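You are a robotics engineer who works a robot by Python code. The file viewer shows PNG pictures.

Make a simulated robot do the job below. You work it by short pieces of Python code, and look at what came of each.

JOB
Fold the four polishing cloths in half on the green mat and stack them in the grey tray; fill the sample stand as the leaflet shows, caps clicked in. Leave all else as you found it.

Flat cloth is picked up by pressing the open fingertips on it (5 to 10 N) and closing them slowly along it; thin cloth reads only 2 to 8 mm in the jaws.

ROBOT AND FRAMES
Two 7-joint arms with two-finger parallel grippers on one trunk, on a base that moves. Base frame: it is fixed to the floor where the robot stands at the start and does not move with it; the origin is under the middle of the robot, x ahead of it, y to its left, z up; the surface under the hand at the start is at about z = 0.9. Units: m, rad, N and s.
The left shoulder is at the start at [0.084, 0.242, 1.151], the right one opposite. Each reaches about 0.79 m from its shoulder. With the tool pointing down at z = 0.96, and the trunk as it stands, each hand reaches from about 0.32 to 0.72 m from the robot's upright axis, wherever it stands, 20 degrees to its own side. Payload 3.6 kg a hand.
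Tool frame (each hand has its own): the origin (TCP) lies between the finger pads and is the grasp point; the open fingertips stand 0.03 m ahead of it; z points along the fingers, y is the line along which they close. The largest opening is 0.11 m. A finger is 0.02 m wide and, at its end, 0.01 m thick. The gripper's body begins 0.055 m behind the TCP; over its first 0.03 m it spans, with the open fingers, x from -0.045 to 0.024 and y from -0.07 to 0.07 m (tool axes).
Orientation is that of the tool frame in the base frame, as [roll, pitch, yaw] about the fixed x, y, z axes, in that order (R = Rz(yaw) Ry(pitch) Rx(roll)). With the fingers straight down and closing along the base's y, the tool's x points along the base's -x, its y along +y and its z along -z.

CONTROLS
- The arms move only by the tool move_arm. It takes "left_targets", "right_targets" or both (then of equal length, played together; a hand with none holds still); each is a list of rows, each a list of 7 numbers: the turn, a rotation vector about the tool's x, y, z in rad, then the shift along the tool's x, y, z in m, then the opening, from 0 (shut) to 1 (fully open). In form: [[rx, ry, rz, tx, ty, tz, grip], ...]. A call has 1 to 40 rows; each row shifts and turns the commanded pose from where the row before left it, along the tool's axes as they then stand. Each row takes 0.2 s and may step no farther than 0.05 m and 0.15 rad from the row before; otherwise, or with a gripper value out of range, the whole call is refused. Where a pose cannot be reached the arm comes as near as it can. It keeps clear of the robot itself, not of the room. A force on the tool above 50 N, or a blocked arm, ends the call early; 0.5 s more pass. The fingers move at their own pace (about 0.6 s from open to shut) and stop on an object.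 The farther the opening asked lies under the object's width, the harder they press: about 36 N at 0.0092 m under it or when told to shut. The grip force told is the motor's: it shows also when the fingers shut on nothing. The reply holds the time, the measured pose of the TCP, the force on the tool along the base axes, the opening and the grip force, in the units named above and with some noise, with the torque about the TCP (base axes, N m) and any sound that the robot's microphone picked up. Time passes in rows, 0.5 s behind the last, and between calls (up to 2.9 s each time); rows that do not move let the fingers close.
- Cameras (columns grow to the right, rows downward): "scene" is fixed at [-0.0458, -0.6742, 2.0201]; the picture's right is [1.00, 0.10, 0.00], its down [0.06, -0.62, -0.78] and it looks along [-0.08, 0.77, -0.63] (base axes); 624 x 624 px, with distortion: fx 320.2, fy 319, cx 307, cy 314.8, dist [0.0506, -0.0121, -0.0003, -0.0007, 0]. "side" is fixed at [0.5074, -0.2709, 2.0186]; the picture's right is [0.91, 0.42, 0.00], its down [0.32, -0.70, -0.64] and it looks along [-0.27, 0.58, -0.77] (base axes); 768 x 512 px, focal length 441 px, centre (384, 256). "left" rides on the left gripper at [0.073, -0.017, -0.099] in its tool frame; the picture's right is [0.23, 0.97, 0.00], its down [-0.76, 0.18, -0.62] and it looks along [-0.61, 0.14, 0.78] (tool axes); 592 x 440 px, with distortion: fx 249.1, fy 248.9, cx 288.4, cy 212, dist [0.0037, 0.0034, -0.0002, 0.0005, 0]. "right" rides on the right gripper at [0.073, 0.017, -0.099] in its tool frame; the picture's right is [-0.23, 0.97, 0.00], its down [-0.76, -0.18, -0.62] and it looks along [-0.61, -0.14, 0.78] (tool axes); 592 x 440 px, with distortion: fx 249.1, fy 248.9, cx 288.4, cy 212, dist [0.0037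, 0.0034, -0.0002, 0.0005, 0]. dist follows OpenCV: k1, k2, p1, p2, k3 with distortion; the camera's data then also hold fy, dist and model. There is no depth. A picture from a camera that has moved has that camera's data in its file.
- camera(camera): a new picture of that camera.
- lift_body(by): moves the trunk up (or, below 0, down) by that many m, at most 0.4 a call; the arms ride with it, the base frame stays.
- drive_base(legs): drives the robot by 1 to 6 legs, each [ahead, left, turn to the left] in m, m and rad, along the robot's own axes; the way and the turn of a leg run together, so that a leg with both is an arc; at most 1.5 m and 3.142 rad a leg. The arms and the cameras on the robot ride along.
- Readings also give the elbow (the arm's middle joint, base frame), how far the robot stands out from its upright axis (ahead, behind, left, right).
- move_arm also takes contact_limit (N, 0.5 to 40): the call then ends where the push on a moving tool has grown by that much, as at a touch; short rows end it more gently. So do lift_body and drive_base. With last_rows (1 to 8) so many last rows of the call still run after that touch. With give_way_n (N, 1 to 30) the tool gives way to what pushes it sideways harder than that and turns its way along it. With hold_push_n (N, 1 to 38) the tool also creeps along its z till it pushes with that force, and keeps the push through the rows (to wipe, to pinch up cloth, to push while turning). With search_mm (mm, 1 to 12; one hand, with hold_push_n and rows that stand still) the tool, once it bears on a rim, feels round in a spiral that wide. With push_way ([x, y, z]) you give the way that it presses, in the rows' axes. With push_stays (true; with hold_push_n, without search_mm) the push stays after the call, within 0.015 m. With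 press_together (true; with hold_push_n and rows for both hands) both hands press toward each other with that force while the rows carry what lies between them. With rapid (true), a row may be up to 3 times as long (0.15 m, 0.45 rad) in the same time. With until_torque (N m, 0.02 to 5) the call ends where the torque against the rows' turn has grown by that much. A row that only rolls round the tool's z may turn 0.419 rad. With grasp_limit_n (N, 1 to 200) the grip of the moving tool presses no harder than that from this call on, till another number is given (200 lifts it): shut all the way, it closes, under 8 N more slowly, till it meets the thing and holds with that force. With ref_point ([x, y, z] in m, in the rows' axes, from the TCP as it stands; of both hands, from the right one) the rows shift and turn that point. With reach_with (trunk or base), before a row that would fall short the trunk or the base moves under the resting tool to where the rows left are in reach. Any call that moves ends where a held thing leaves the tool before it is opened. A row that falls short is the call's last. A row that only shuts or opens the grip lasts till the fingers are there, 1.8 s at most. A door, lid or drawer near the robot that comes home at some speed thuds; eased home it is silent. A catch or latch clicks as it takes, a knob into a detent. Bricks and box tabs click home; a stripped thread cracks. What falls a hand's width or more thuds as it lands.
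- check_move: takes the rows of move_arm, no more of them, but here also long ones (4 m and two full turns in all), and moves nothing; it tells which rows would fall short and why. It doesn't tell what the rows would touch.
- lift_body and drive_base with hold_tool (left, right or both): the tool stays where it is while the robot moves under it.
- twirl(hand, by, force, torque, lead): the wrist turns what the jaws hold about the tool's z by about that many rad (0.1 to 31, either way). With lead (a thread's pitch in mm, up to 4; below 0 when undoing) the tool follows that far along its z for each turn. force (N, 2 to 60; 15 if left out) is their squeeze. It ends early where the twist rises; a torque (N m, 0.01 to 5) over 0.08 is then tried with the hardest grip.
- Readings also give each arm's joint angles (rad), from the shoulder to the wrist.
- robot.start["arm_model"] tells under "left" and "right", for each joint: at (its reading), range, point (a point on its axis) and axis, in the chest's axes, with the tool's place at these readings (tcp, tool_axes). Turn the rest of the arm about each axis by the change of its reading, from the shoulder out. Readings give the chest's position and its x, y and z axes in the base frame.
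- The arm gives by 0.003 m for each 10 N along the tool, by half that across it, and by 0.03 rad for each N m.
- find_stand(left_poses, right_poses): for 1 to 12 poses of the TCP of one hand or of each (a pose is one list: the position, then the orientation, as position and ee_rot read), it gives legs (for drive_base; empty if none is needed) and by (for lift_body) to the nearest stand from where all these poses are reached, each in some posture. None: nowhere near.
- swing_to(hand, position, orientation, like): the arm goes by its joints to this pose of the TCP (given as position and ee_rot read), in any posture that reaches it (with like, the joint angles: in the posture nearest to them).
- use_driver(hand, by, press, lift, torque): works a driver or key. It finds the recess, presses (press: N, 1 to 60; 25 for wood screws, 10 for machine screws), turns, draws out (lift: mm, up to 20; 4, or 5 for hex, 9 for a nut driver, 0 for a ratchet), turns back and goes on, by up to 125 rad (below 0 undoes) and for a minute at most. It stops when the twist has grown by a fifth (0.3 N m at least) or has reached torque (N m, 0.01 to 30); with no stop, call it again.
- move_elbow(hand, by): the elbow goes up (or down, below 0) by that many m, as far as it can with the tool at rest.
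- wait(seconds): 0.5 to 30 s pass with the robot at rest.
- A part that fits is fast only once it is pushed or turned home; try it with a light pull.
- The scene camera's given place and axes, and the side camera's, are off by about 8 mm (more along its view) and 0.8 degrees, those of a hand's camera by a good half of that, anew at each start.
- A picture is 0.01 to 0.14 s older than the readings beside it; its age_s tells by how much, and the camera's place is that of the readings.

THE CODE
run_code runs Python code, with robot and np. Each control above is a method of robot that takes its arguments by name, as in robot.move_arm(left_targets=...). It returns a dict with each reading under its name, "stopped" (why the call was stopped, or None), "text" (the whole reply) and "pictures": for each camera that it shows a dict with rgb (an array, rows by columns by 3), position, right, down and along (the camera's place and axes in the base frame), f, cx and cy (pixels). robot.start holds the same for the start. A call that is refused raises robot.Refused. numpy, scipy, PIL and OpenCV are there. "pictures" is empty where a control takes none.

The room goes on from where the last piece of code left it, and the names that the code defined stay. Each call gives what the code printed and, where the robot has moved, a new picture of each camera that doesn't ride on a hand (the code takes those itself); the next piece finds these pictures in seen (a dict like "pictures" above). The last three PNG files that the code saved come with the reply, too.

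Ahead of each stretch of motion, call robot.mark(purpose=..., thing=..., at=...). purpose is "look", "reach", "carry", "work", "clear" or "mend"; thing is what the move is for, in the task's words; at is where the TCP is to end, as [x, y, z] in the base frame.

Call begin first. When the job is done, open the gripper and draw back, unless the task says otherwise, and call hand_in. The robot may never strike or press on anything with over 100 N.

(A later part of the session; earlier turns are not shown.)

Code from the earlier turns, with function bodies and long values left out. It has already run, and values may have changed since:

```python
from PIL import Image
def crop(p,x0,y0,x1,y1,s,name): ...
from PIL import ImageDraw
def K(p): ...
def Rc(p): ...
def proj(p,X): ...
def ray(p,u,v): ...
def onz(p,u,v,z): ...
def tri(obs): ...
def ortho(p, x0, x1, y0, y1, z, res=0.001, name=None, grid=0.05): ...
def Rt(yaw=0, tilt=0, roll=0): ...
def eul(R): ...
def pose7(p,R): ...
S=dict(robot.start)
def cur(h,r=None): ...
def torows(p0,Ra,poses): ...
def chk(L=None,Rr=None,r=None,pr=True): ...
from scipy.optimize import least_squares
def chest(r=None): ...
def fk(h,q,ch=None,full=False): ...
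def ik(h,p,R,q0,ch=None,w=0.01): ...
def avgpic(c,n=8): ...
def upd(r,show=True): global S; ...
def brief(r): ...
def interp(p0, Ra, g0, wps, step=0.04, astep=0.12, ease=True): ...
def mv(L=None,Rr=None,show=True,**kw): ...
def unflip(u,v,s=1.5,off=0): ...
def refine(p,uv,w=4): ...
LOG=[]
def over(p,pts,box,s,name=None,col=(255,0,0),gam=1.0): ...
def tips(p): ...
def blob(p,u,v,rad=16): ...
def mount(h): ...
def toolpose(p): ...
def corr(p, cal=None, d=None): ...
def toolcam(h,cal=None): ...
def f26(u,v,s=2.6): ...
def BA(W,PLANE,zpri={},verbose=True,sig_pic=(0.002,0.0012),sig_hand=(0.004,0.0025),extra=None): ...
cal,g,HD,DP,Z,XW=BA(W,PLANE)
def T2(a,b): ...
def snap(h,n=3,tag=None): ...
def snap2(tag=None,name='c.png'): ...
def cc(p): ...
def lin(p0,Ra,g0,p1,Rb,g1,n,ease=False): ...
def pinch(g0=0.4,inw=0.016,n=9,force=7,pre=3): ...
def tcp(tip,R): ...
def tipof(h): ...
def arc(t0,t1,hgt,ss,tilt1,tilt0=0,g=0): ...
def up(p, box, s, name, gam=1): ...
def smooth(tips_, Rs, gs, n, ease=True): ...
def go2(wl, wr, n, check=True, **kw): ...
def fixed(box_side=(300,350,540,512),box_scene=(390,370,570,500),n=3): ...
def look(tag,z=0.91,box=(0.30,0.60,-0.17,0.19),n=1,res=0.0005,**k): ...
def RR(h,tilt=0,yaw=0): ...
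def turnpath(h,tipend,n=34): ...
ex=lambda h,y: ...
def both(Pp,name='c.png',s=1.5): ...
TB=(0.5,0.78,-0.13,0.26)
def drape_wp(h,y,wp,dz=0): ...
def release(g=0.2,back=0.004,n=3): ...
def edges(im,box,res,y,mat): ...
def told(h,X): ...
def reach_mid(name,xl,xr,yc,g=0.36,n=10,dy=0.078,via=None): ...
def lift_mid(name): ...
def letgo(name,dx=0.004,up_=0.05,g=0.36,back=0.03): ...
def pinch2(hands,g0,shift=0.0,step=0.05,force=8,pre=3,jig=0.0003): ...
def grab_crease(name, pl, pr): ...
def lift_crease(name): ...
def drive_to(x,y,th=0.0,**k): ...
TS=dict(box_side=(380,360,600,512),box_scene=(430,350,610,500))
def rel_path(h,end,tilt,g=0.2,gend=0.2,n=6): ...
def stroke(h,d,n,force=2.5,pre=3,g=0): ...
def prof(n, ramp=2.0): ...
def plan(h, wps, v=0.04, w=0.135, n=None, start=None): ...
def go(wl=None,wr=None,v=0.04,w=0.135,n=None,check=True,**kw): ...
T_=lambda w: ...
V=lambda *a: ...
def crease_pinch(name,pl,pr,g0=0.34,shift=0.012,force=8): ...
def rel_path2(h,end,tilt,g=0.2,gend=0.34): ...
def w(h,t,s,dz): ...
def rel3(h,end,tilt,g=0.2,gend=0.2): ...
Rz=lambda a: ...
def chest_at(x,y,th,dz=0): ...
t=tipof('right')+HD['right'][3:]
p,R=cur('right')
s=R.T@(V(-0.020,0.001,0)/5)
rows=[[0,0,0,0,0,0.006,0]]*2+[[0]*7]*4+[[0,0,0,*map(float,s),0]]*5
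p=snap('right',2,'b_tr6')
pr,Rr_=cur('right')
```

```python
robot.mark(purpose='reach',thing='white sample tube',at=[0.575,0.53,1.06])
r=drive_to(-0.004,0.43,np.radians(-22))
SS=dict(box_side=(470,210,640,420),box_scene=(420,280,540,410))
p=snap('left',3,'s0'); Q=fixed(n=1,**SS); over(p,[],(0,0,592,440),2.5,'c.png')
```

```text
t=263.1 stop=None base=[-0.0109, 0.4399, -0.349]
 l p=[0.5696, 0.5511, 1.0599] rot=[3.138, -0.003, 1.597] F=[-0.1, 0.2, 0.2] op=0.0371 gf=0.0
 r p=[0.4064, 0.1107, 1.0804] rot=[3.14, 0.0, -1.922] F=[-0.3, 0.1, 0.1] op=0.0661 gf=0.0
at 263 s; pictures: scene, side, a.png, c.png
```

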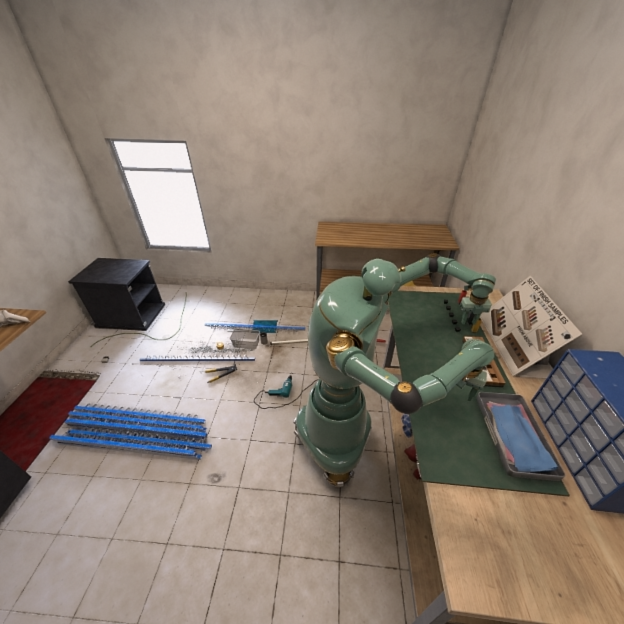

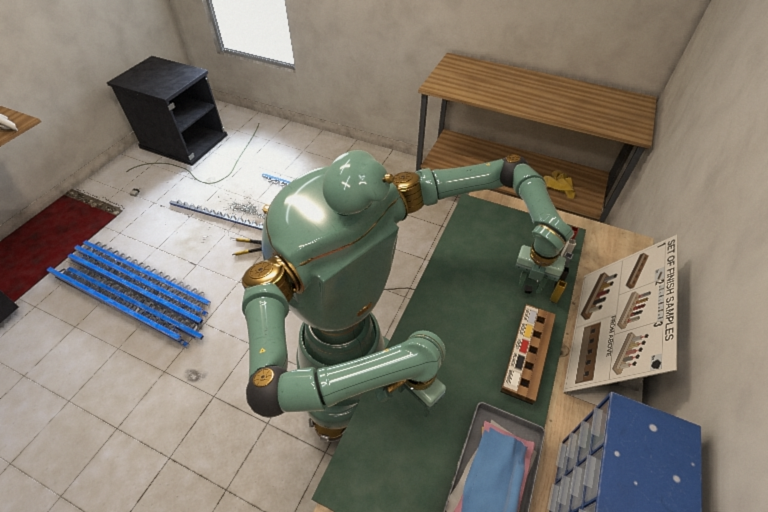

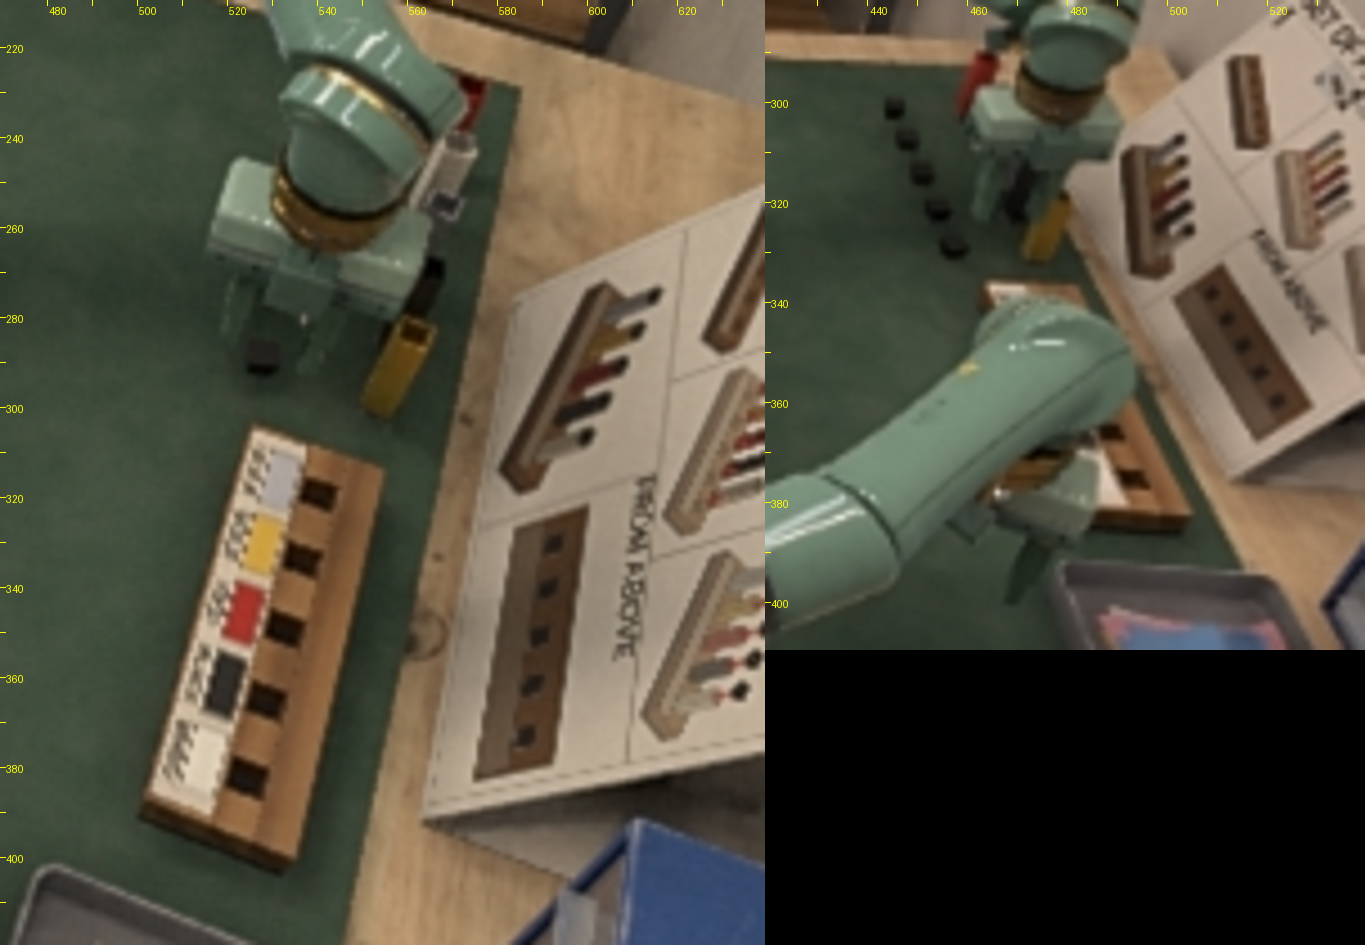

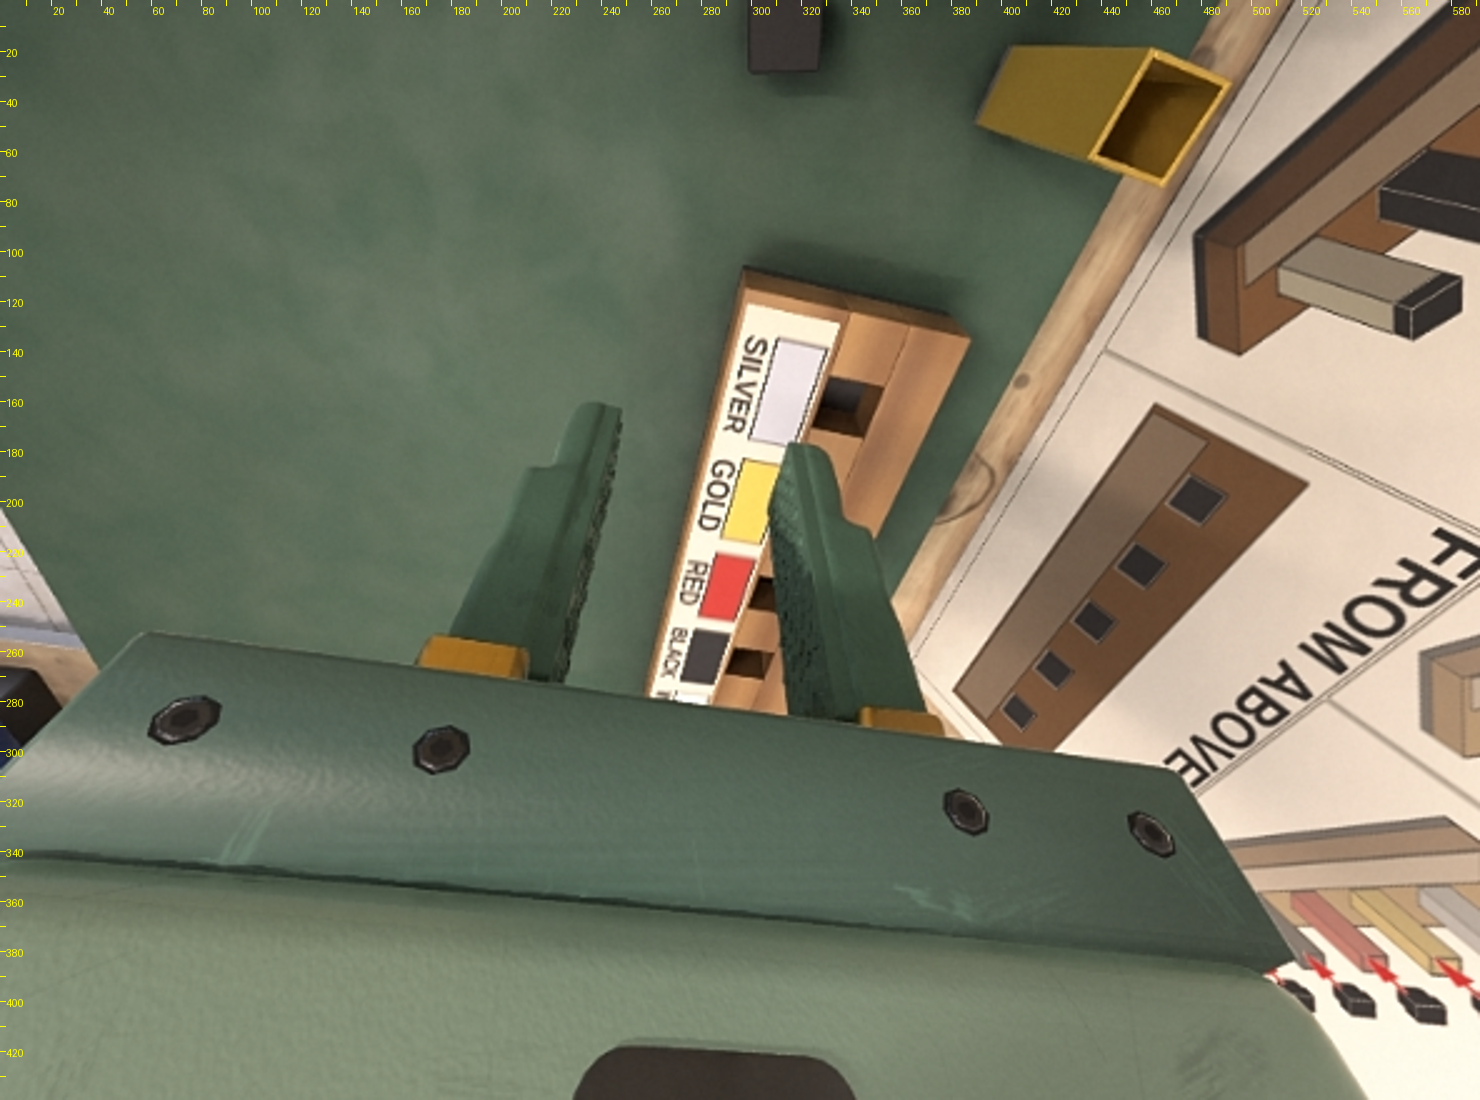

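```python
def LP(tag,h='left'): return [p for p in LOG if p['tag']==tag and p['h']==h][-1]
print([(p['tag'],p['h'][0]) for p in LOG])
def crop_at(p,X,half=40,s=6,gam=.8):
    u,v=proj(cc(p),X)[0]; u,v=int(u),int(v)
    return over(p,[],(u-half,v-half,u+half,v+half),s,gam=gam)
def sheet(ims,name,cols=3):
    w=max(i.width for i in ims);h=max(i.height for i in ims); rows=(len(ims)+cols-1)//cols
    I=Image.new('RGB',(w*min(cols,len(ims)),h*rows))
    for k,i in enumerate(ims): I.paste(i,((k%cols)*w,(k//cols)*h))
    I.save(name)
X=[0.654,0.636,0.985]
sheet([crop_at(LP(t),X,36,8) for t in('s0','b_cr','b_up')],'a.png')
X=[0.631,0.532,0.938]
sheet([crop_at(LP(t),X,26,11) for t in('s0','b_tr7','b_up')],'b.png')
X=[0.575,0.665,0.92]
sheet([crop_at(LP(t),X,70,4.2,.6) for t in('b_cr2','b_cr','b_up')],'c.png')
```

```text
[('start', 'l'), ('hover1', 'l'), ('start', 'r'), ('hover1', 'r'), ('w_pre', 'l'), ('w_pre', 'r'), ('w_pinch', 'l'), ('w_pinch', 'r'), ('w_arc', 'l'), ('w_arc', 'r'), ('w_hang', 'l'), ('w_hang', 'r'), (None, 'l'), (None, 'r'), ('w_drape', 'l'), ('w_drape', 'r'), ('w_rel', 'l'), ('w_rel', 'r'), ('w_cr', 'l'), ('w_cr', 'r'), ('w_crp', 'l'), ('w_crp', 'r'), ('w_tray', 'l'), ('w_tray', 'r'), (None, 'l'), (None, 'r'), ('w_lay', 'l'), ('w_lay', 'r'), ('w_lay2', 'l'), ('w_lay2', 'r'), ('w_lay3', 'l'), ('w_lay3', 'r'), ('w_done', 'l'), ('w_done', 'r'), ('p_pre', 'l'), ('p_pre', 'r'), ('p_pinch', 'l'), ('p_pinch', 'r'), ('p_hang', 'l'), ('p_hang', 'r'), ('p_pinch', 'l'), ('p_pinch', 'r'), ('p_hang', 'l'), ('p_hang', 'r'), ('p_back', 'l'), ('p_back', 'r'), ('p_back2', 'l'), ('p_back2', 'r'), ('p_pinchL', 'l'), ('p_pinchL', 'r'), ('p_pinchL2', 'l'), ('p_pinchL2', 'r'), ('p_pinchL3', 'l'), ('p_pinchL3', 'r'), ('p_hang2', 'l'), ('p_hang2', 'r'), ('p_lay', 'l'), ('p_lay', 'r'),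 ('p_rel', 'l'), ('p_rel', 'r'), ('b_pre', 'l'), ('b_pre', 'r'), ('b_hang', 'l'), ('b_hang', 'r'), ('b_re', 'l'), ('b_re', 'r'), ('b_re2', 'l'), ('b_re2', 'r'), ('b_hang', 'l'), ('b_hang', 'r'), ('b_lay', 'l'), ('b_lay', 'r'), ('b_rel', 'l'), ('b_rel', 'r'), ('y_pre', 'l'), ('y_pre', 'r'), ('y_pinch', 'l'), ('y_pinch', 'r'), ('y_hang', 'l'), ('y_hang', 'r'), ('y_lay', 'l'), ('y_lay', 'r'), ('y_sm0', 'l'), ('y_sm0', 'r'), ('y_sm1', 'l'), ('y_sm1', 'r'), ('y_cr', 'l'), ('y_cr', 'r'), ('y_crp', 'l'), ('y_crp', 'r'), ('y_hang2', 'l'), ('y_hang2', 'r'), ('y_m0', 'l'), ('y_m0', 'r'), ('y_m0', 'l'), ('y_m0', 'r'), ('y_m1', 'l'), ('y_m1', 'r'), ('y_m2', 'l'), ('y_m2', 'r'), ('y_m3', 'l'), ('y_m3', 'r'), ('y_up', 'l'), ('y_up', 'r'), ('y_tr0', 'l'), ('y_tr0', 'r'), ('y_tr1', 'l'), ('y_tr1', 'r'), ('y_tr2', 'l'), ('y_tr2', 'r'), ('y_tr3', 'r'), ('y_tr4', 'r'), ('y_tr5', 'l'), ('y_tr5', 'r'), ('y_tr6', 'r'), ('y_tr7', 'r'), ('y_tr8', 'l'), ('y_tr8', 'r'), ('y_tr9', 'l'), ('y_tr9', 'r'), ('p_cr', 'l'), ('p_cr', 'r'), ('p_cr2', 'l'), ('p_cr2', 'r'), ('p_up', 'l'), ('p_up', 'r'), ('p_tr1', 'l'), ('p_tr1', 'r'), ('p_tr2', 'l'), ('p_tr2', 'r'), ('b_cr', 'l'), ('b_cr', 'r'), ('b_cr2', 'l'), ('b_cr2', 'r'), ('b_up', 'l'), ('b_up', 'r'), ('b_tr0', 'l'), ('b_tr0', 'r'), ('b_tr1', 'l'), ('b_tr1', 'r'), ('b_tr2', 'l'), ('b_tr2', 'r'), ('b_tr3', 'l'), ('b_tr3', 'r'), ('b_tr4', 'l'), ('b_tr4', 'r'), ('b_tr5', 'r'), ('b_tr6', 'r'), ('b_tr7', 'l'), ('b_tr7', 'r'), ('s0', 'l')]
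at 263 s; pictures: a.png, b.png, c.png
```

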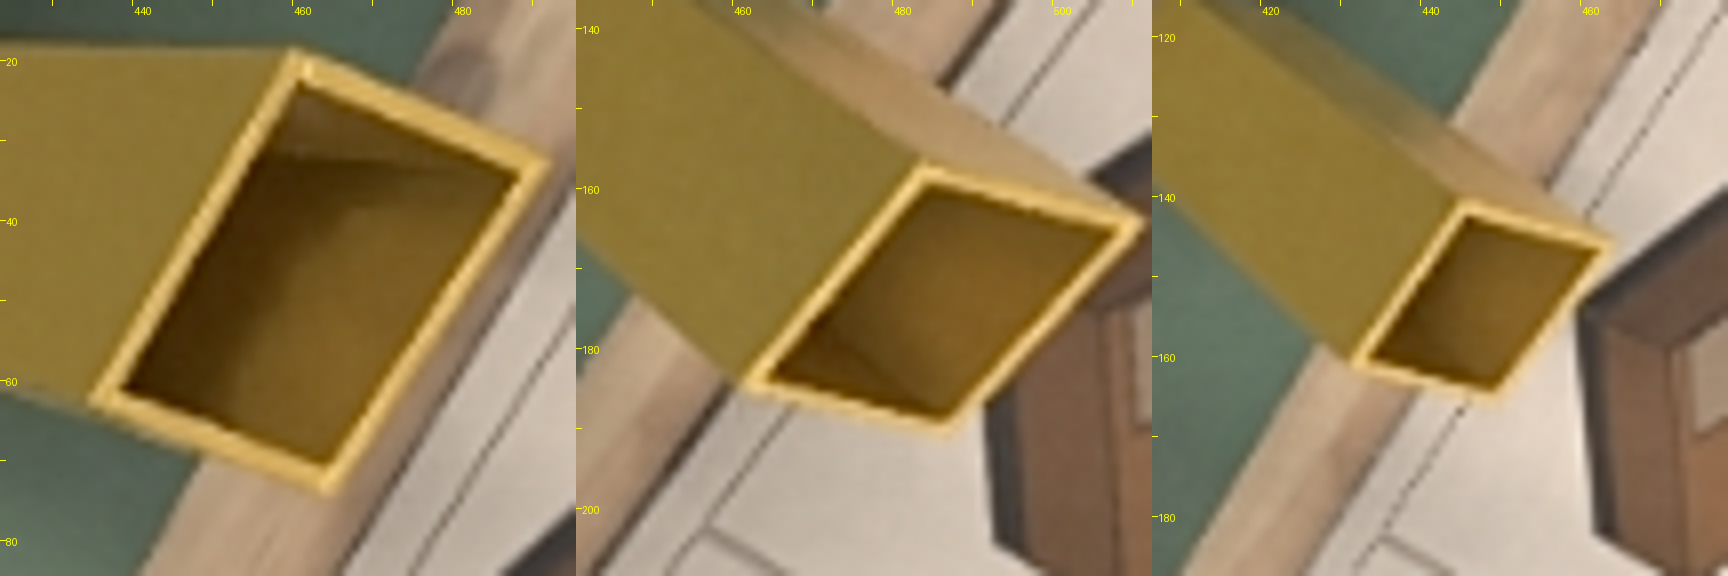

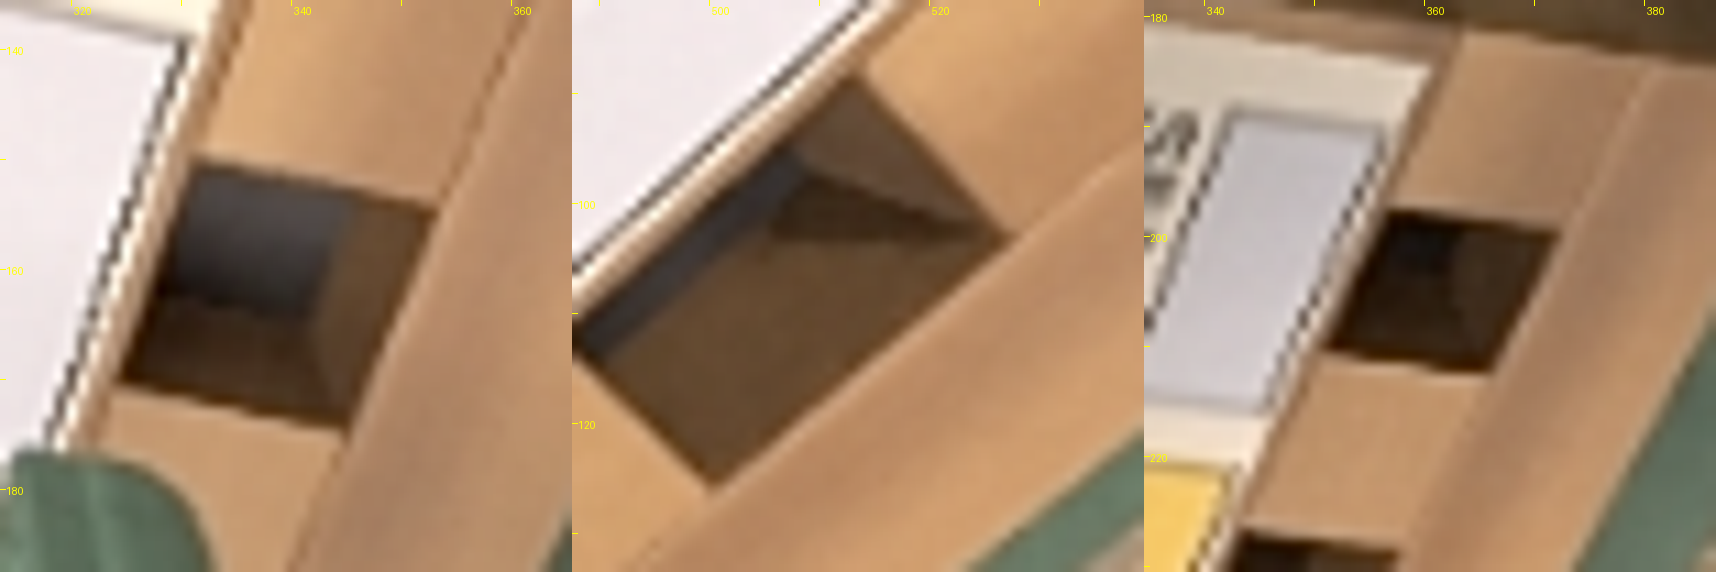

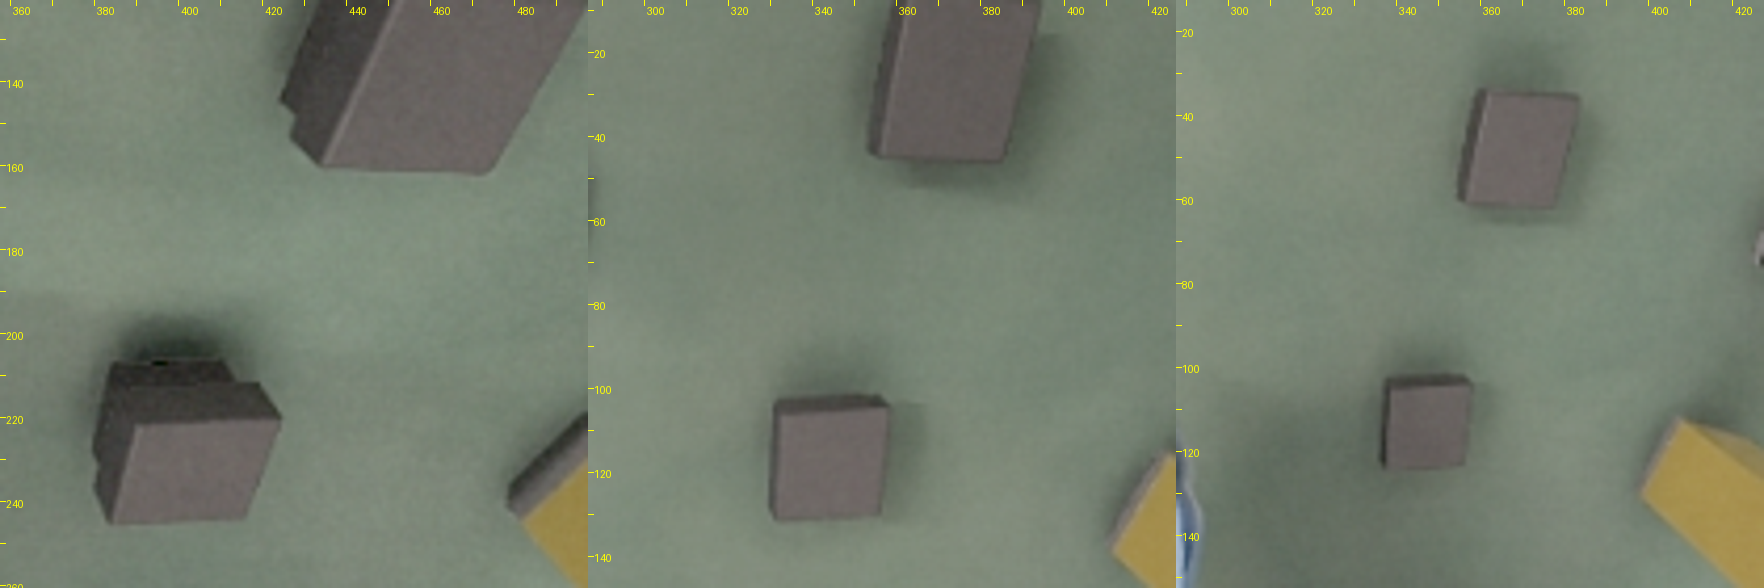

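```python
from scipy.ndimage import map_coordinates, gaussian_filter1d
def sq(x,y,z,yaw,s):
    c,n=np.cos(yaw),np.sin(yaw); k=np.array([[1,1],[-1,1],[-1,-1],[1,-1]])*s/2
    return np.c_[x+k[:,0]*c-k[:,1]*n,y+k[:,0]*n+k[:,1]*c,np.full(4,z)]
def edge_pts(c,a,b,inside,w,pol,K=9,lo=.15,hi=.85,mask=None):
    # c: camera; a,b: 3D ends; inside: 3D point on inner side. returns t's, measured px, normals, strength
    ts=np.linspace(lo,hi,K); P=proj(c,a[None]+ts[:,None]*(b-a)[None]); d=P[-1]-P[0]; d/=np.linalg.norm(d); n=np.array([-d[1],d[0]])
    if n@(P[K//2]-proj(c,inside)[0])<0: n=-n
    o=np.arange(-w-1.5,w+1.51,0.125); im=c['rgb']; out=[]
    for t,q in zip(ts,P):
        if not(3<q[0]<im.shape[1]-4 and 3<q[1]<im.shape[0]-4): continue
        if mask is not None and mask[int(q[1]),int(q[0])]: continue
        g=q[None,None]+o[:,None,None]*n+np.array([-.8,0,.8])[None,:,None]*d
        pr=np.stack([map_coordinates(c['_f'][...,k],[g[...,1],g[...,0]],order=1).mean(1) for k in range(3)],1)
        gr=gaussian_filter1d(pr,4,axis=0,order=1)*8
        if isinstance(pol,str): m=np.linalg.norm(gr,axis=1)
        elif np.ndim(pol)==0: m=pol*gr.sum(1)/1.732
        else: m=gr@(np.array(pol,float)/np.linalg.norm(pol))
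        m=np.where(np.abs(o)<=w,m,-1e9); i=int(np.argmax(m*np.exp(-0.5*(o/(1.5*w))**2)))
        if m[i]<2 or abs(o[i])>w-0.13: continue
        out.append((t,q+o[i]*n,n,m[i]))
    return out
def prep(p,d=None):
    c=corr(p,d=HD[p['h']] if d is None else d); c['_f']=p['rgb'].astype(np.float32); return c
def fitsq(cs,x0,free=(0,1,3),pol=1,ws=(4,2,1.2),edges=None,K=9,masks=None,pr=True):
    # cs: cameras ; x0=(x,y,z,yaw,s)
    x=np.array(x0,float); free=list(free)
    for w in ws:
        obs=[]; C=sq(*x)
        for j,c in enumerate(cs):
            for e in (edges[j] if edges else range(4)):
                for t,q,n,m in edge_pts(c,C[e],C[(e+1)%4],C.mean(0),w,pol,K,mask=masks[j] if masks else None): obs.append((j,e,t,q,n,m))
        def f(v):
            y=x.copy(); y[free]=v; C=sq(*y)
            return np.array([(proj(cs[j],C[e]+t*(C[(e+1)%4]-C[e]))[0]-q)@n for j,e,t,q,n,m in obs])
        s=least_squares(f,x[free],loss='soft_l1',f_scale=0.4,x_scale=[[.001,.001,.001,.03,.001][i] for i in free]); x[free]=s.x
    res=f(s.x)
    if pr: print('x %.4f y %.4f z %.4f yaw %.1f s %.4f'%(x[0],x[1],x[2],np.degrees(x[3]),x[4]),'n',len(obs),'rms %.2f'%np.sqrt(np.mean(res**2)),[round(float(np.sqrt(np.mean([r_**2 for r_,o in zip(res,obs) if o[0]==j]or[0]))),2) for j in range(len(cs))])
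    return x
def drawsq(c,sqs,half=40,s=7,gam=.75,cen=None,cols=((255,0,0),(0,255,255),(255,255,0),(255,0,255))):
    C0=sqs[0] if np.ndim(sqs[0])==2 else sq(*sqs[0])
    u,v=proj(c,C0.mean(0) if cen is None else cen)[0]; u,v=int(u),int(v); im=over(c,[],(u-half,v-half,u+half,v+half),s,gam=gam); D=ImageDraw.Draw(im)
    for k,q in enumerate(sqs):
        P=(proj(c,q if np.ndim(q)==2 else sq(*q))-[u-half,v-half]+.5)*s
        D.line([tuple(a) for a in np.r_[P,P[:1]]],fill=cols[k%len(cols)],width=1)
    return im
cs=[prep(LP(t)) for t in('s0','b_cr','b_up')]
pts=[[(460.8,22),(489,34),(464.5,70.5),(438,60.5)],[(484.3,159.3),(508.3,164.8),(486.5,189),(464.3,183.8)],[(445.7,142),(462,146.3),(449,164.3),(433.3,160.3)]]
Cn=np.array([tri([(c,*pp[i]) for c,pp in zip(cs,pts)])[0] for i in range(4)]); print(Cn.round(4))
m=Cn.mean(0); d=Cn[1]-Cn[0]
g=fitsq(cs,[*m,np.arctan2(d[1],d[0]),0.018],free=range(5),ws=(2.5,1.5,1))
sheet([drawsq(c,[g,[*g[:4],g[4]+.003]],36,8) for c in cs],'a.png')
cs=[prep(LP(t)) for t in('s0','b_tr7','b_up')]
h=fitsq(cs,[0.631,0.532,0.938,0.02,0.022],free=range(5),ws=(5,3,2,1.2))
sheet([drawsq(c,[h],26,11) for c in cs],'b.png')
cs=[prep(LP(t)) for t in('b_cr2','b_cr','b_up')]
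pts=[[(389.5,221.5),(424,220),(416,244),(384,245.3)],[(330.8,106),(358,104.5),(356.3,130.3),(330.8,131.3)],[(338,104),(358,103.3),(356.5,123),(337.8,124)]]
Cn=np.array([tri([(c,*pp[i]) for c,pp in zip(cs,pts)])[0] for i in range(4)]); print(Cn.round(4))
m=Cn.mean(0); d=Cn[1]-Cn[0]
k=fitsq(cs,[*m,np.arctan2(d[1],d[0]),0.021],free=range(5),pol='any',ws=(1.5,1.2,1))
sheet([drawsq(c,[k],36,8,.6) for c in cs],'c.png')
```

```text
[[0.6444 0.647  0.991 ]
 [0.6631 0.6462 0.9898]
 [0.6614 0.6282 0.9908]
 [0.6433 0.6291 0.9914]]
x 0.6492 y 0.6396 z 0.9953 yaw -2.6 s 0.0175 n 79 rms 0.40 [0.15, 0.21, 0.68]
x 0.6298 y 0.5298 z 0.9344 yaw 1.5 s 0.0229 n 72 rms 0.10 [0.1, 0.04, 0.14]
[[0.5605 0.6431 0.9239]
 [0.5812 0.6479 0.9229]
 [0.5878 0.6281 0.9225]
 [0.5673 0.6233 0.9231]]
x 0.5748 y 0.6349 z 0.9226 yaw 15.3 s 0.0207 n 107 rms 0.32 [0.13, 0.4, 0.37]
at 263 s; pictures: a.png, b.png, c.png
```

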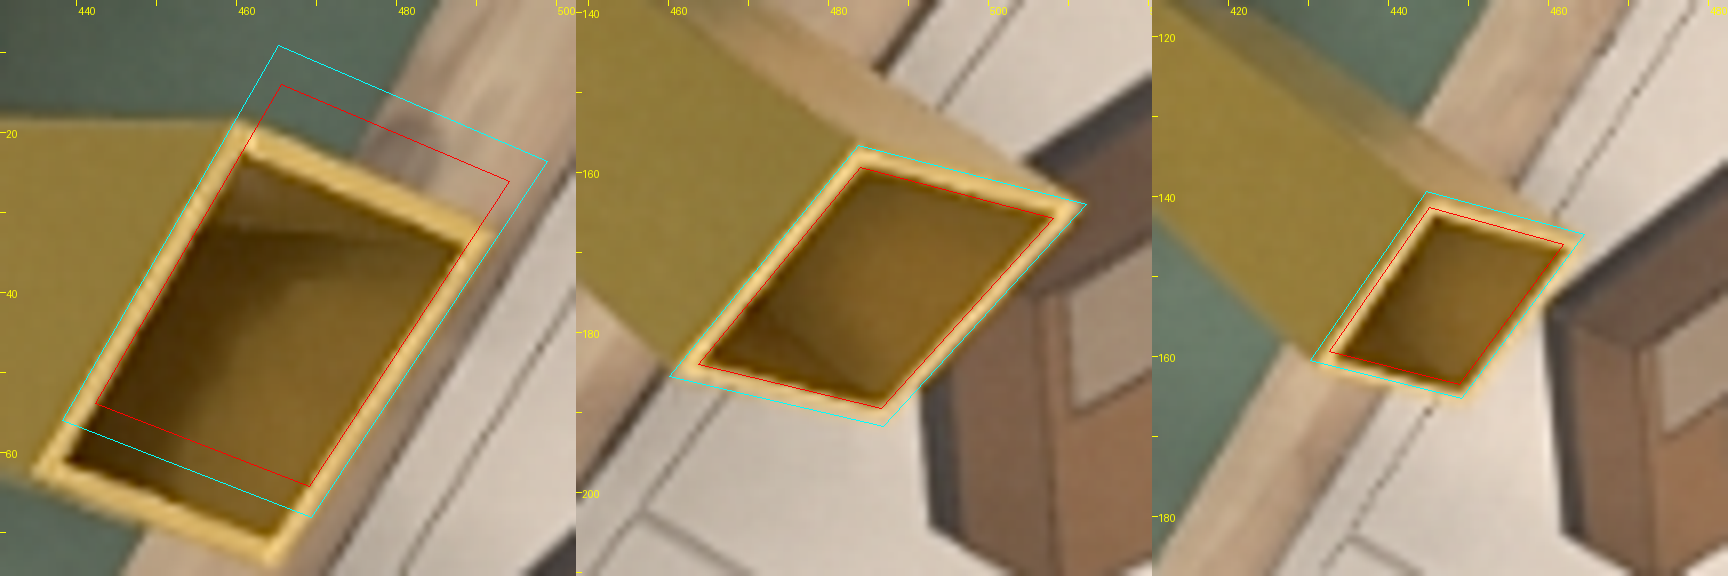

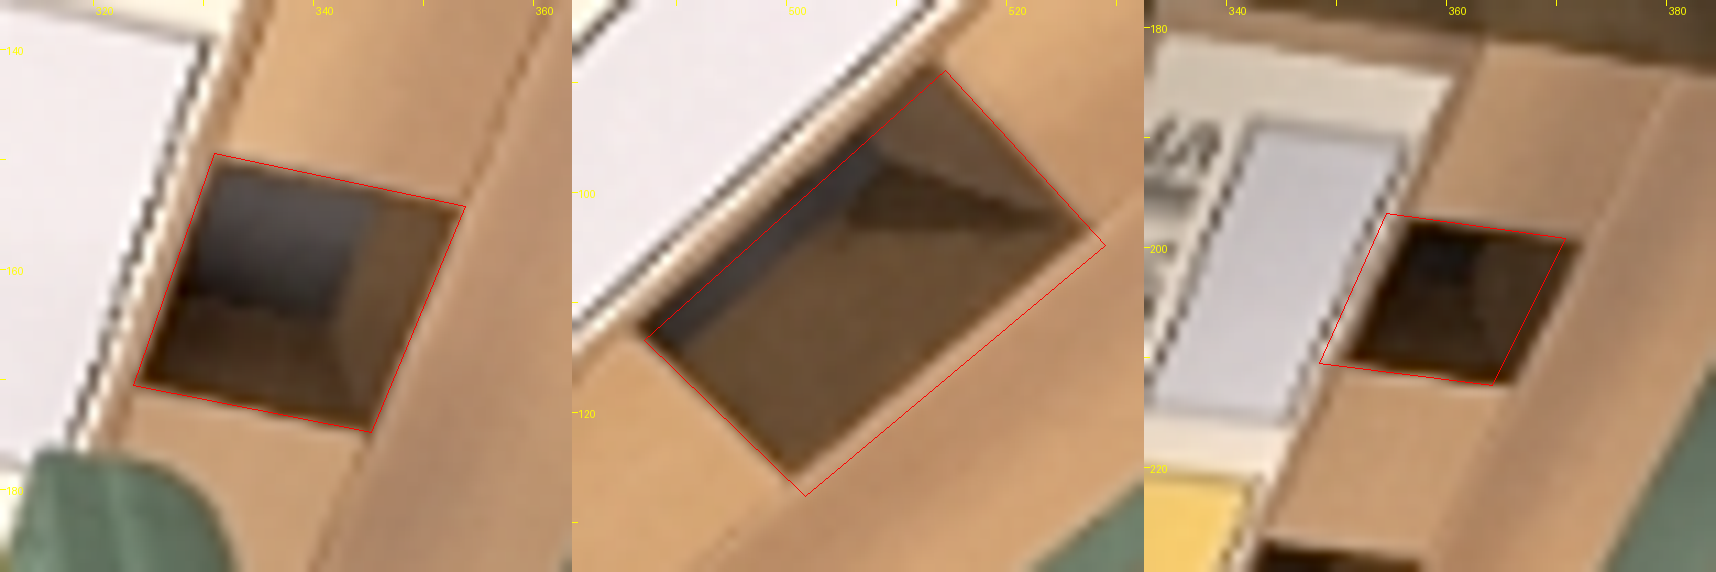

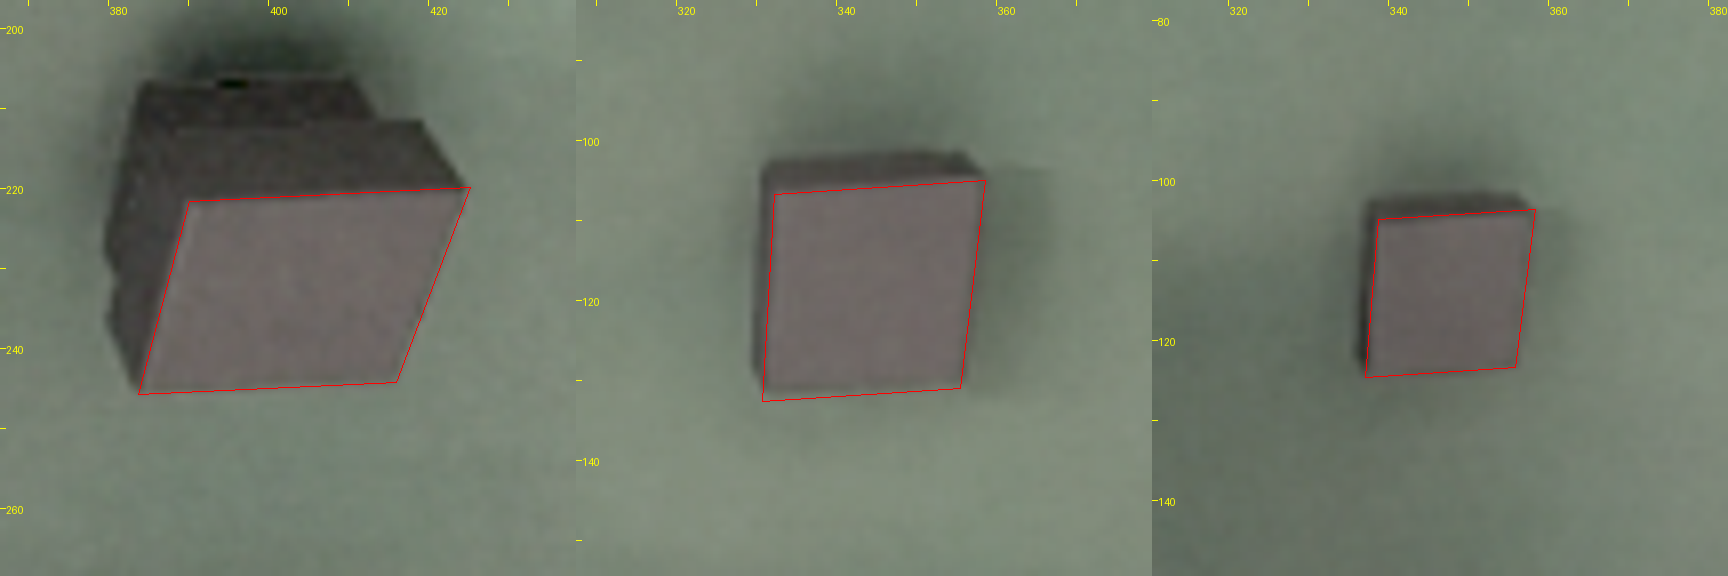

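```python
def osheet(items,box,z,res,name,grid=0.01,gam=.7,cols=None):
    ims=[]
    for p in items:
        c=dict(cc(p)); c['rgb']=(255*(p['rgb']/255.)**gam).astype(np.uint8)
        ortho(c,*box,z,res,'/tmp/t.jpg',grid); ims.append(Image.open('/tmp/t.jpg').copy())
    sheet(ims,name,cols or len(ims))
osheet([LP('y_up'),LP('y_up','right'),LP('b_up'),LP('y_hang2')],(0.62,0.69,0.60,0.91),0.992,0.00022,'a.png',cols=1)
osheet([LP('y_up'),LP('y_up','right'),LP('b_up'),LP('y_hang2')],(0.54,0.61,0.60,0.91),0.923,0.00022,'b.png',cols=1,gam=.5)
```

```text
at 263 s; pictures: a.png, b.png
```

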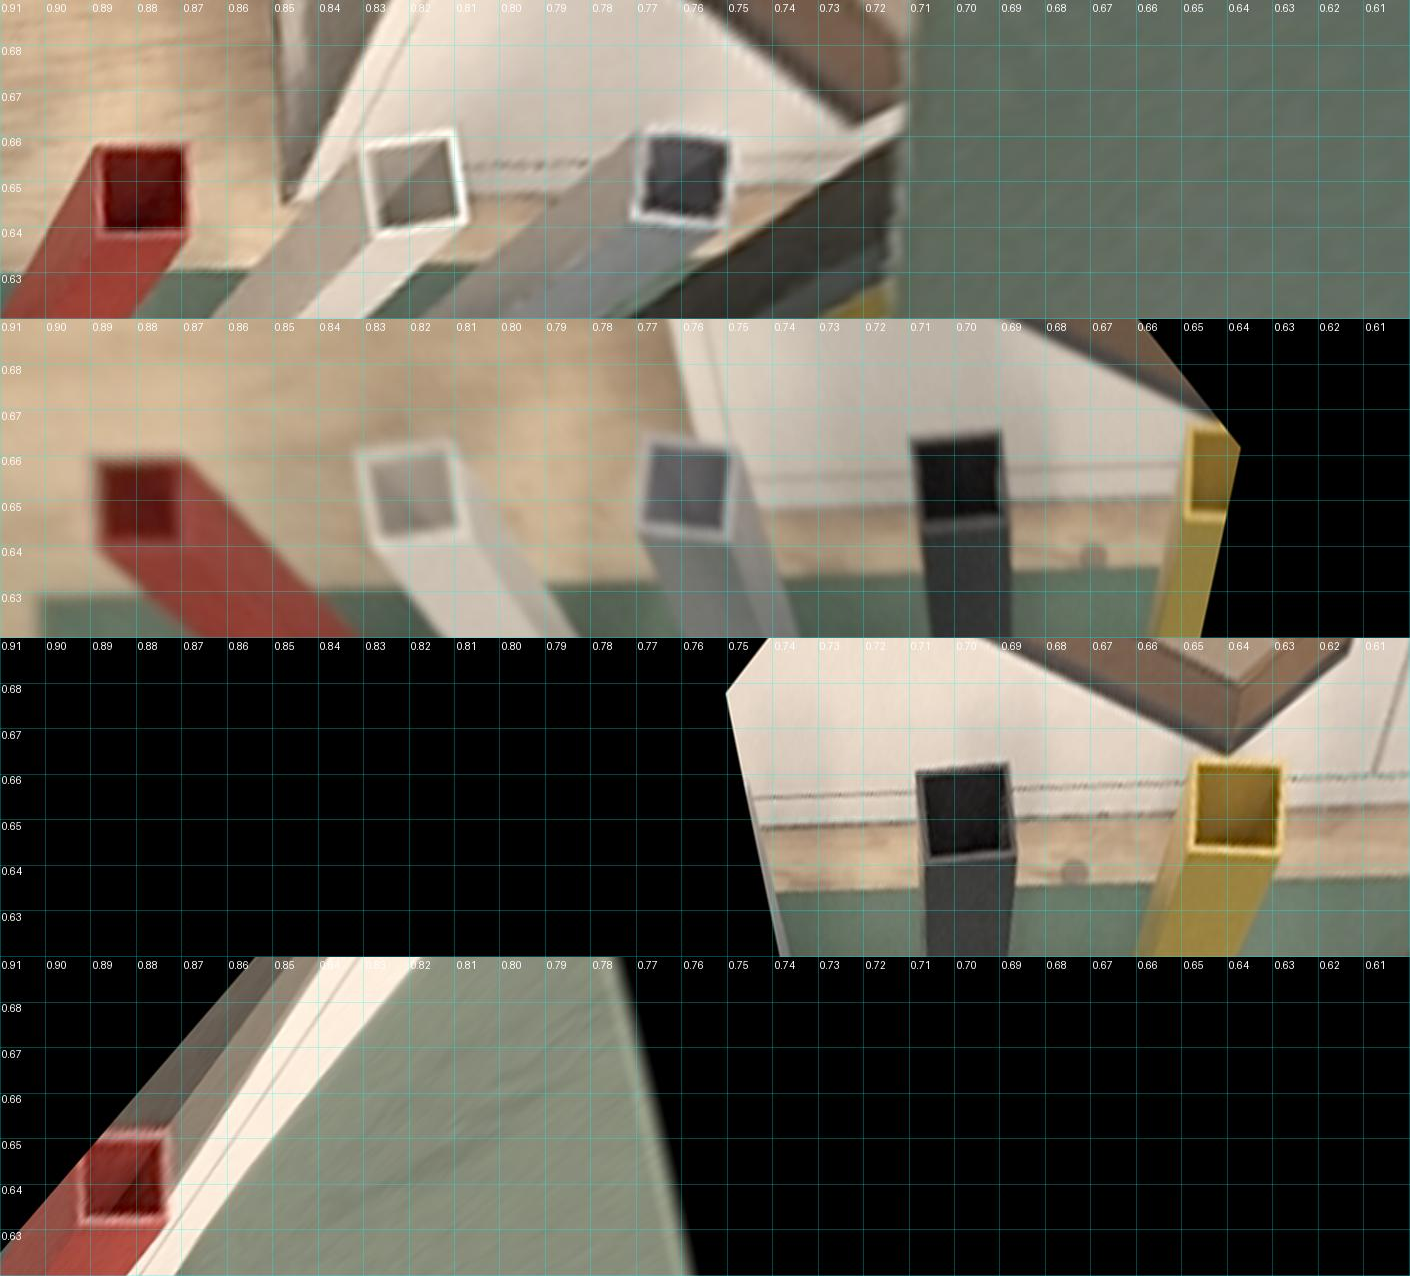

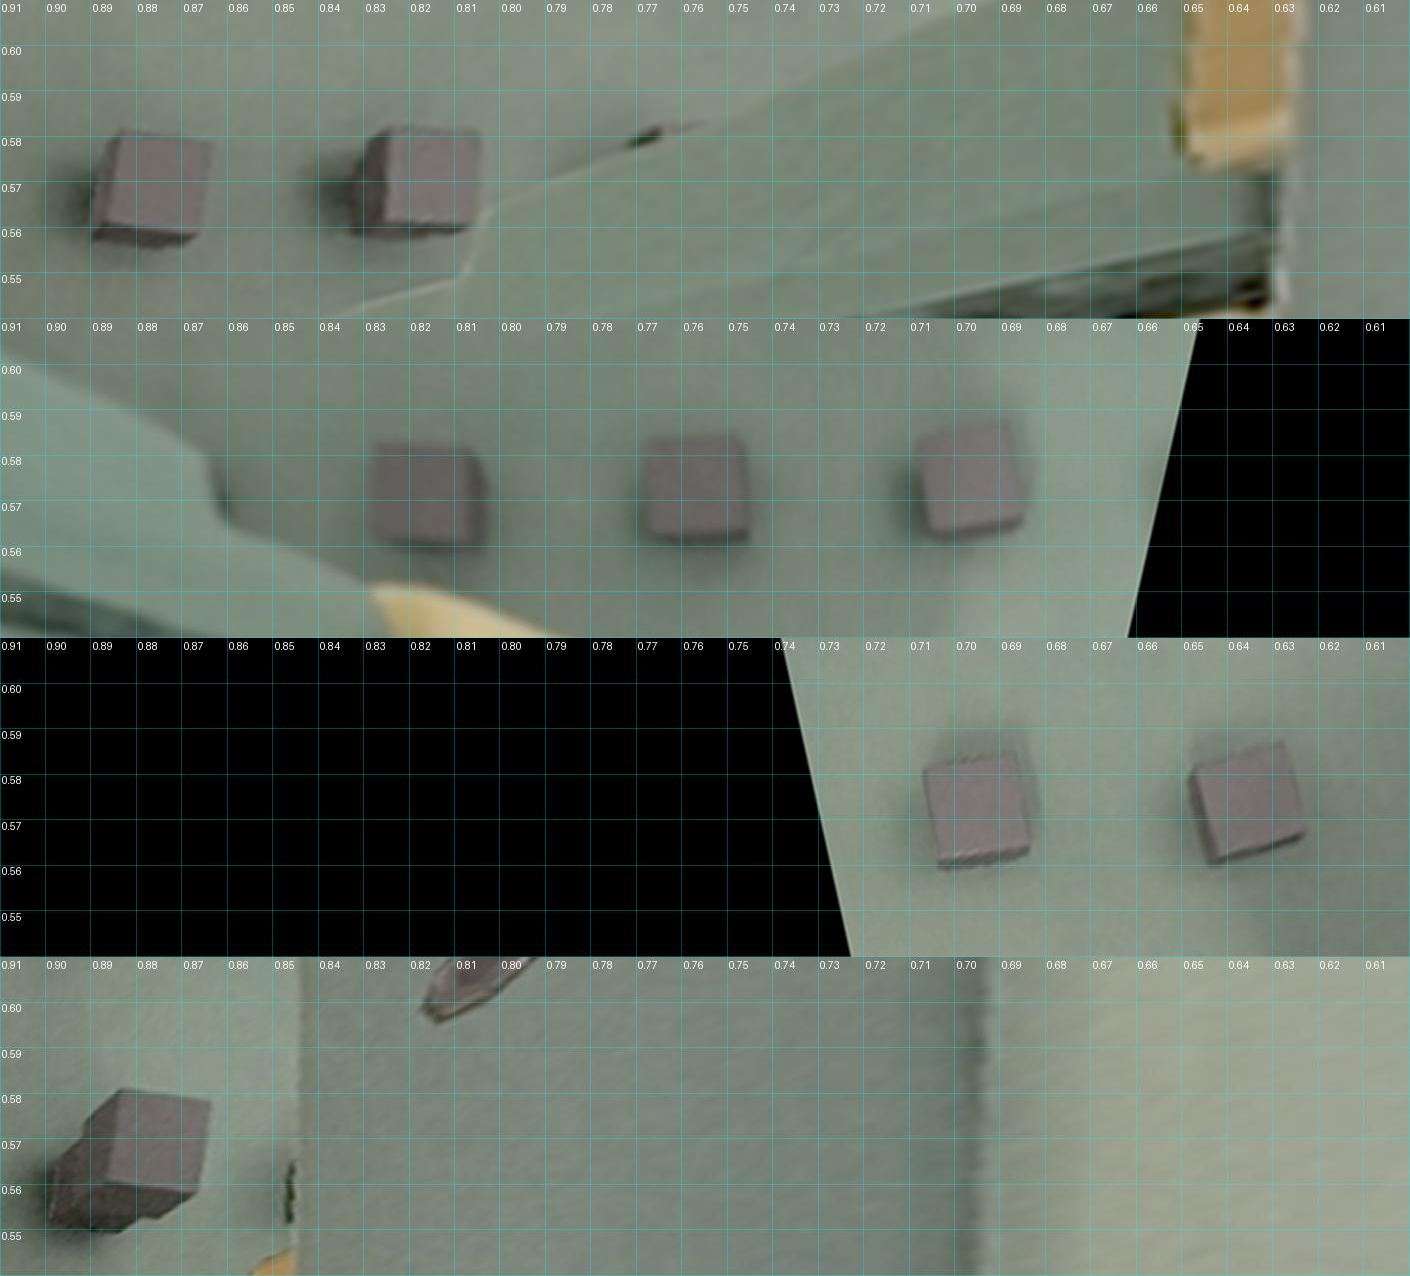

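```python
TUBE={'red':(0.647,0.8795,0),'white':(0.6485,0.8195,9),'silver':(0.650,0.7595,-5),'black':(0.651,0.699,5),'gold':(0.6525,0.639,-2)}
CAPS=[(0.570,0.875,-8),(0.5715,0.815,-2.5),(0.573,0.756,2),(0.574,0.695,10),(0.575,0.635,15)]
HOLE={k:(0.6305+0.052*i*np.sin(np.radians(1.4)),0.531-0.052*i,1.4) for i,k in enumerate(['silver','gold','red','black','white'])}
hd=HD['left'][3:]; print(HD['left'])
RL=lambda yaw:RR('left',0,yaw)
q0=np.array(S['left_joint angles'])
for p_ in[(0.637,0.325,0.985),(0.637,0.325,1.04),(0.637,0.325,1.06),(0.649,0.881,1.08)]:
    q,e,_=ik('left',np.array(p_),RL(1.4),q0); print(p_,q.round(2),round(e,4))
x,y,a=TUBE['white']
tgt=V(x,y,1.04)-hd
robot.mark(purpose='reach',thing='white sample tube',at=[float(x),float(y),0.984])
r=go([(V(0.635,0.76,1.058),RL(a-1),0.34),(tgt,RL(a),0.34)],None)
p=snap('left',3,'t_white'); c=prep(p)
t=fitsq([c],[x,y,0.9935,np.radians(a),0.017],ws=(7,4,2,1.2)); t2=fitsq([c],t,free=(0,1,3,4),ws=(1.2,))
drawsq(c,[t,[*t[:4],0.020]],40,10).save('a.png'); over(p,[],(0,0,592,440),2.5,'c.png')
```

```text
[-0.00057897 -0.00020366 -0.0018949  -0.00126347 -0.00178901  0.00042903]
(0.637, 0.325, 0.985) [ 1.82  0.18 -1.63  0.82 -2.12  1.93  1.96] 0.0
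(0.637, 0.325, 1.04) [ 1.92  0.15 -1.65  0.76 -2.1   2.04  1.88] 0.0
(0.637, 0.325, 1.06) [ 1.96  0.14 -1.66  0.72 -2.1   2.08  1.83] 0.0
(0.649, 0.881, 1.08) [ 2.28  1.21 -1.96  0.89 -2.29  2.22  0.82] 0.0
t=265.4 stop=None base=[-0.0109, 0.44, -0.349]
 l p=[0.65, 0.8212, 1.0397] rot=[-3.14, 0.0, 1.724] F=[0.0, 0.0, 0.3] op=0.0371 gf=0.0
 r p=[0.4063, 0.1103, 1.0802] rot=[3.14, 0.0, -1.923] F=[-0.3, 0.2, 0.2] op=0.0661 gf=0.1 {"left joints allow a turn about the tool's z of": [4.363, -1.745]}
x 0.6467 y 0.8182 z 0.9935 yaw 9.4 s 0.0170 n 36 rms 0.44 [0.44]
x 0.6467 y 0.8182 z 0.9935 yaw 9.3 s 0.0176 n 36 rms 0.11 [0.11]
at 265 s; pictures: scene, side, a.png, c.png
```

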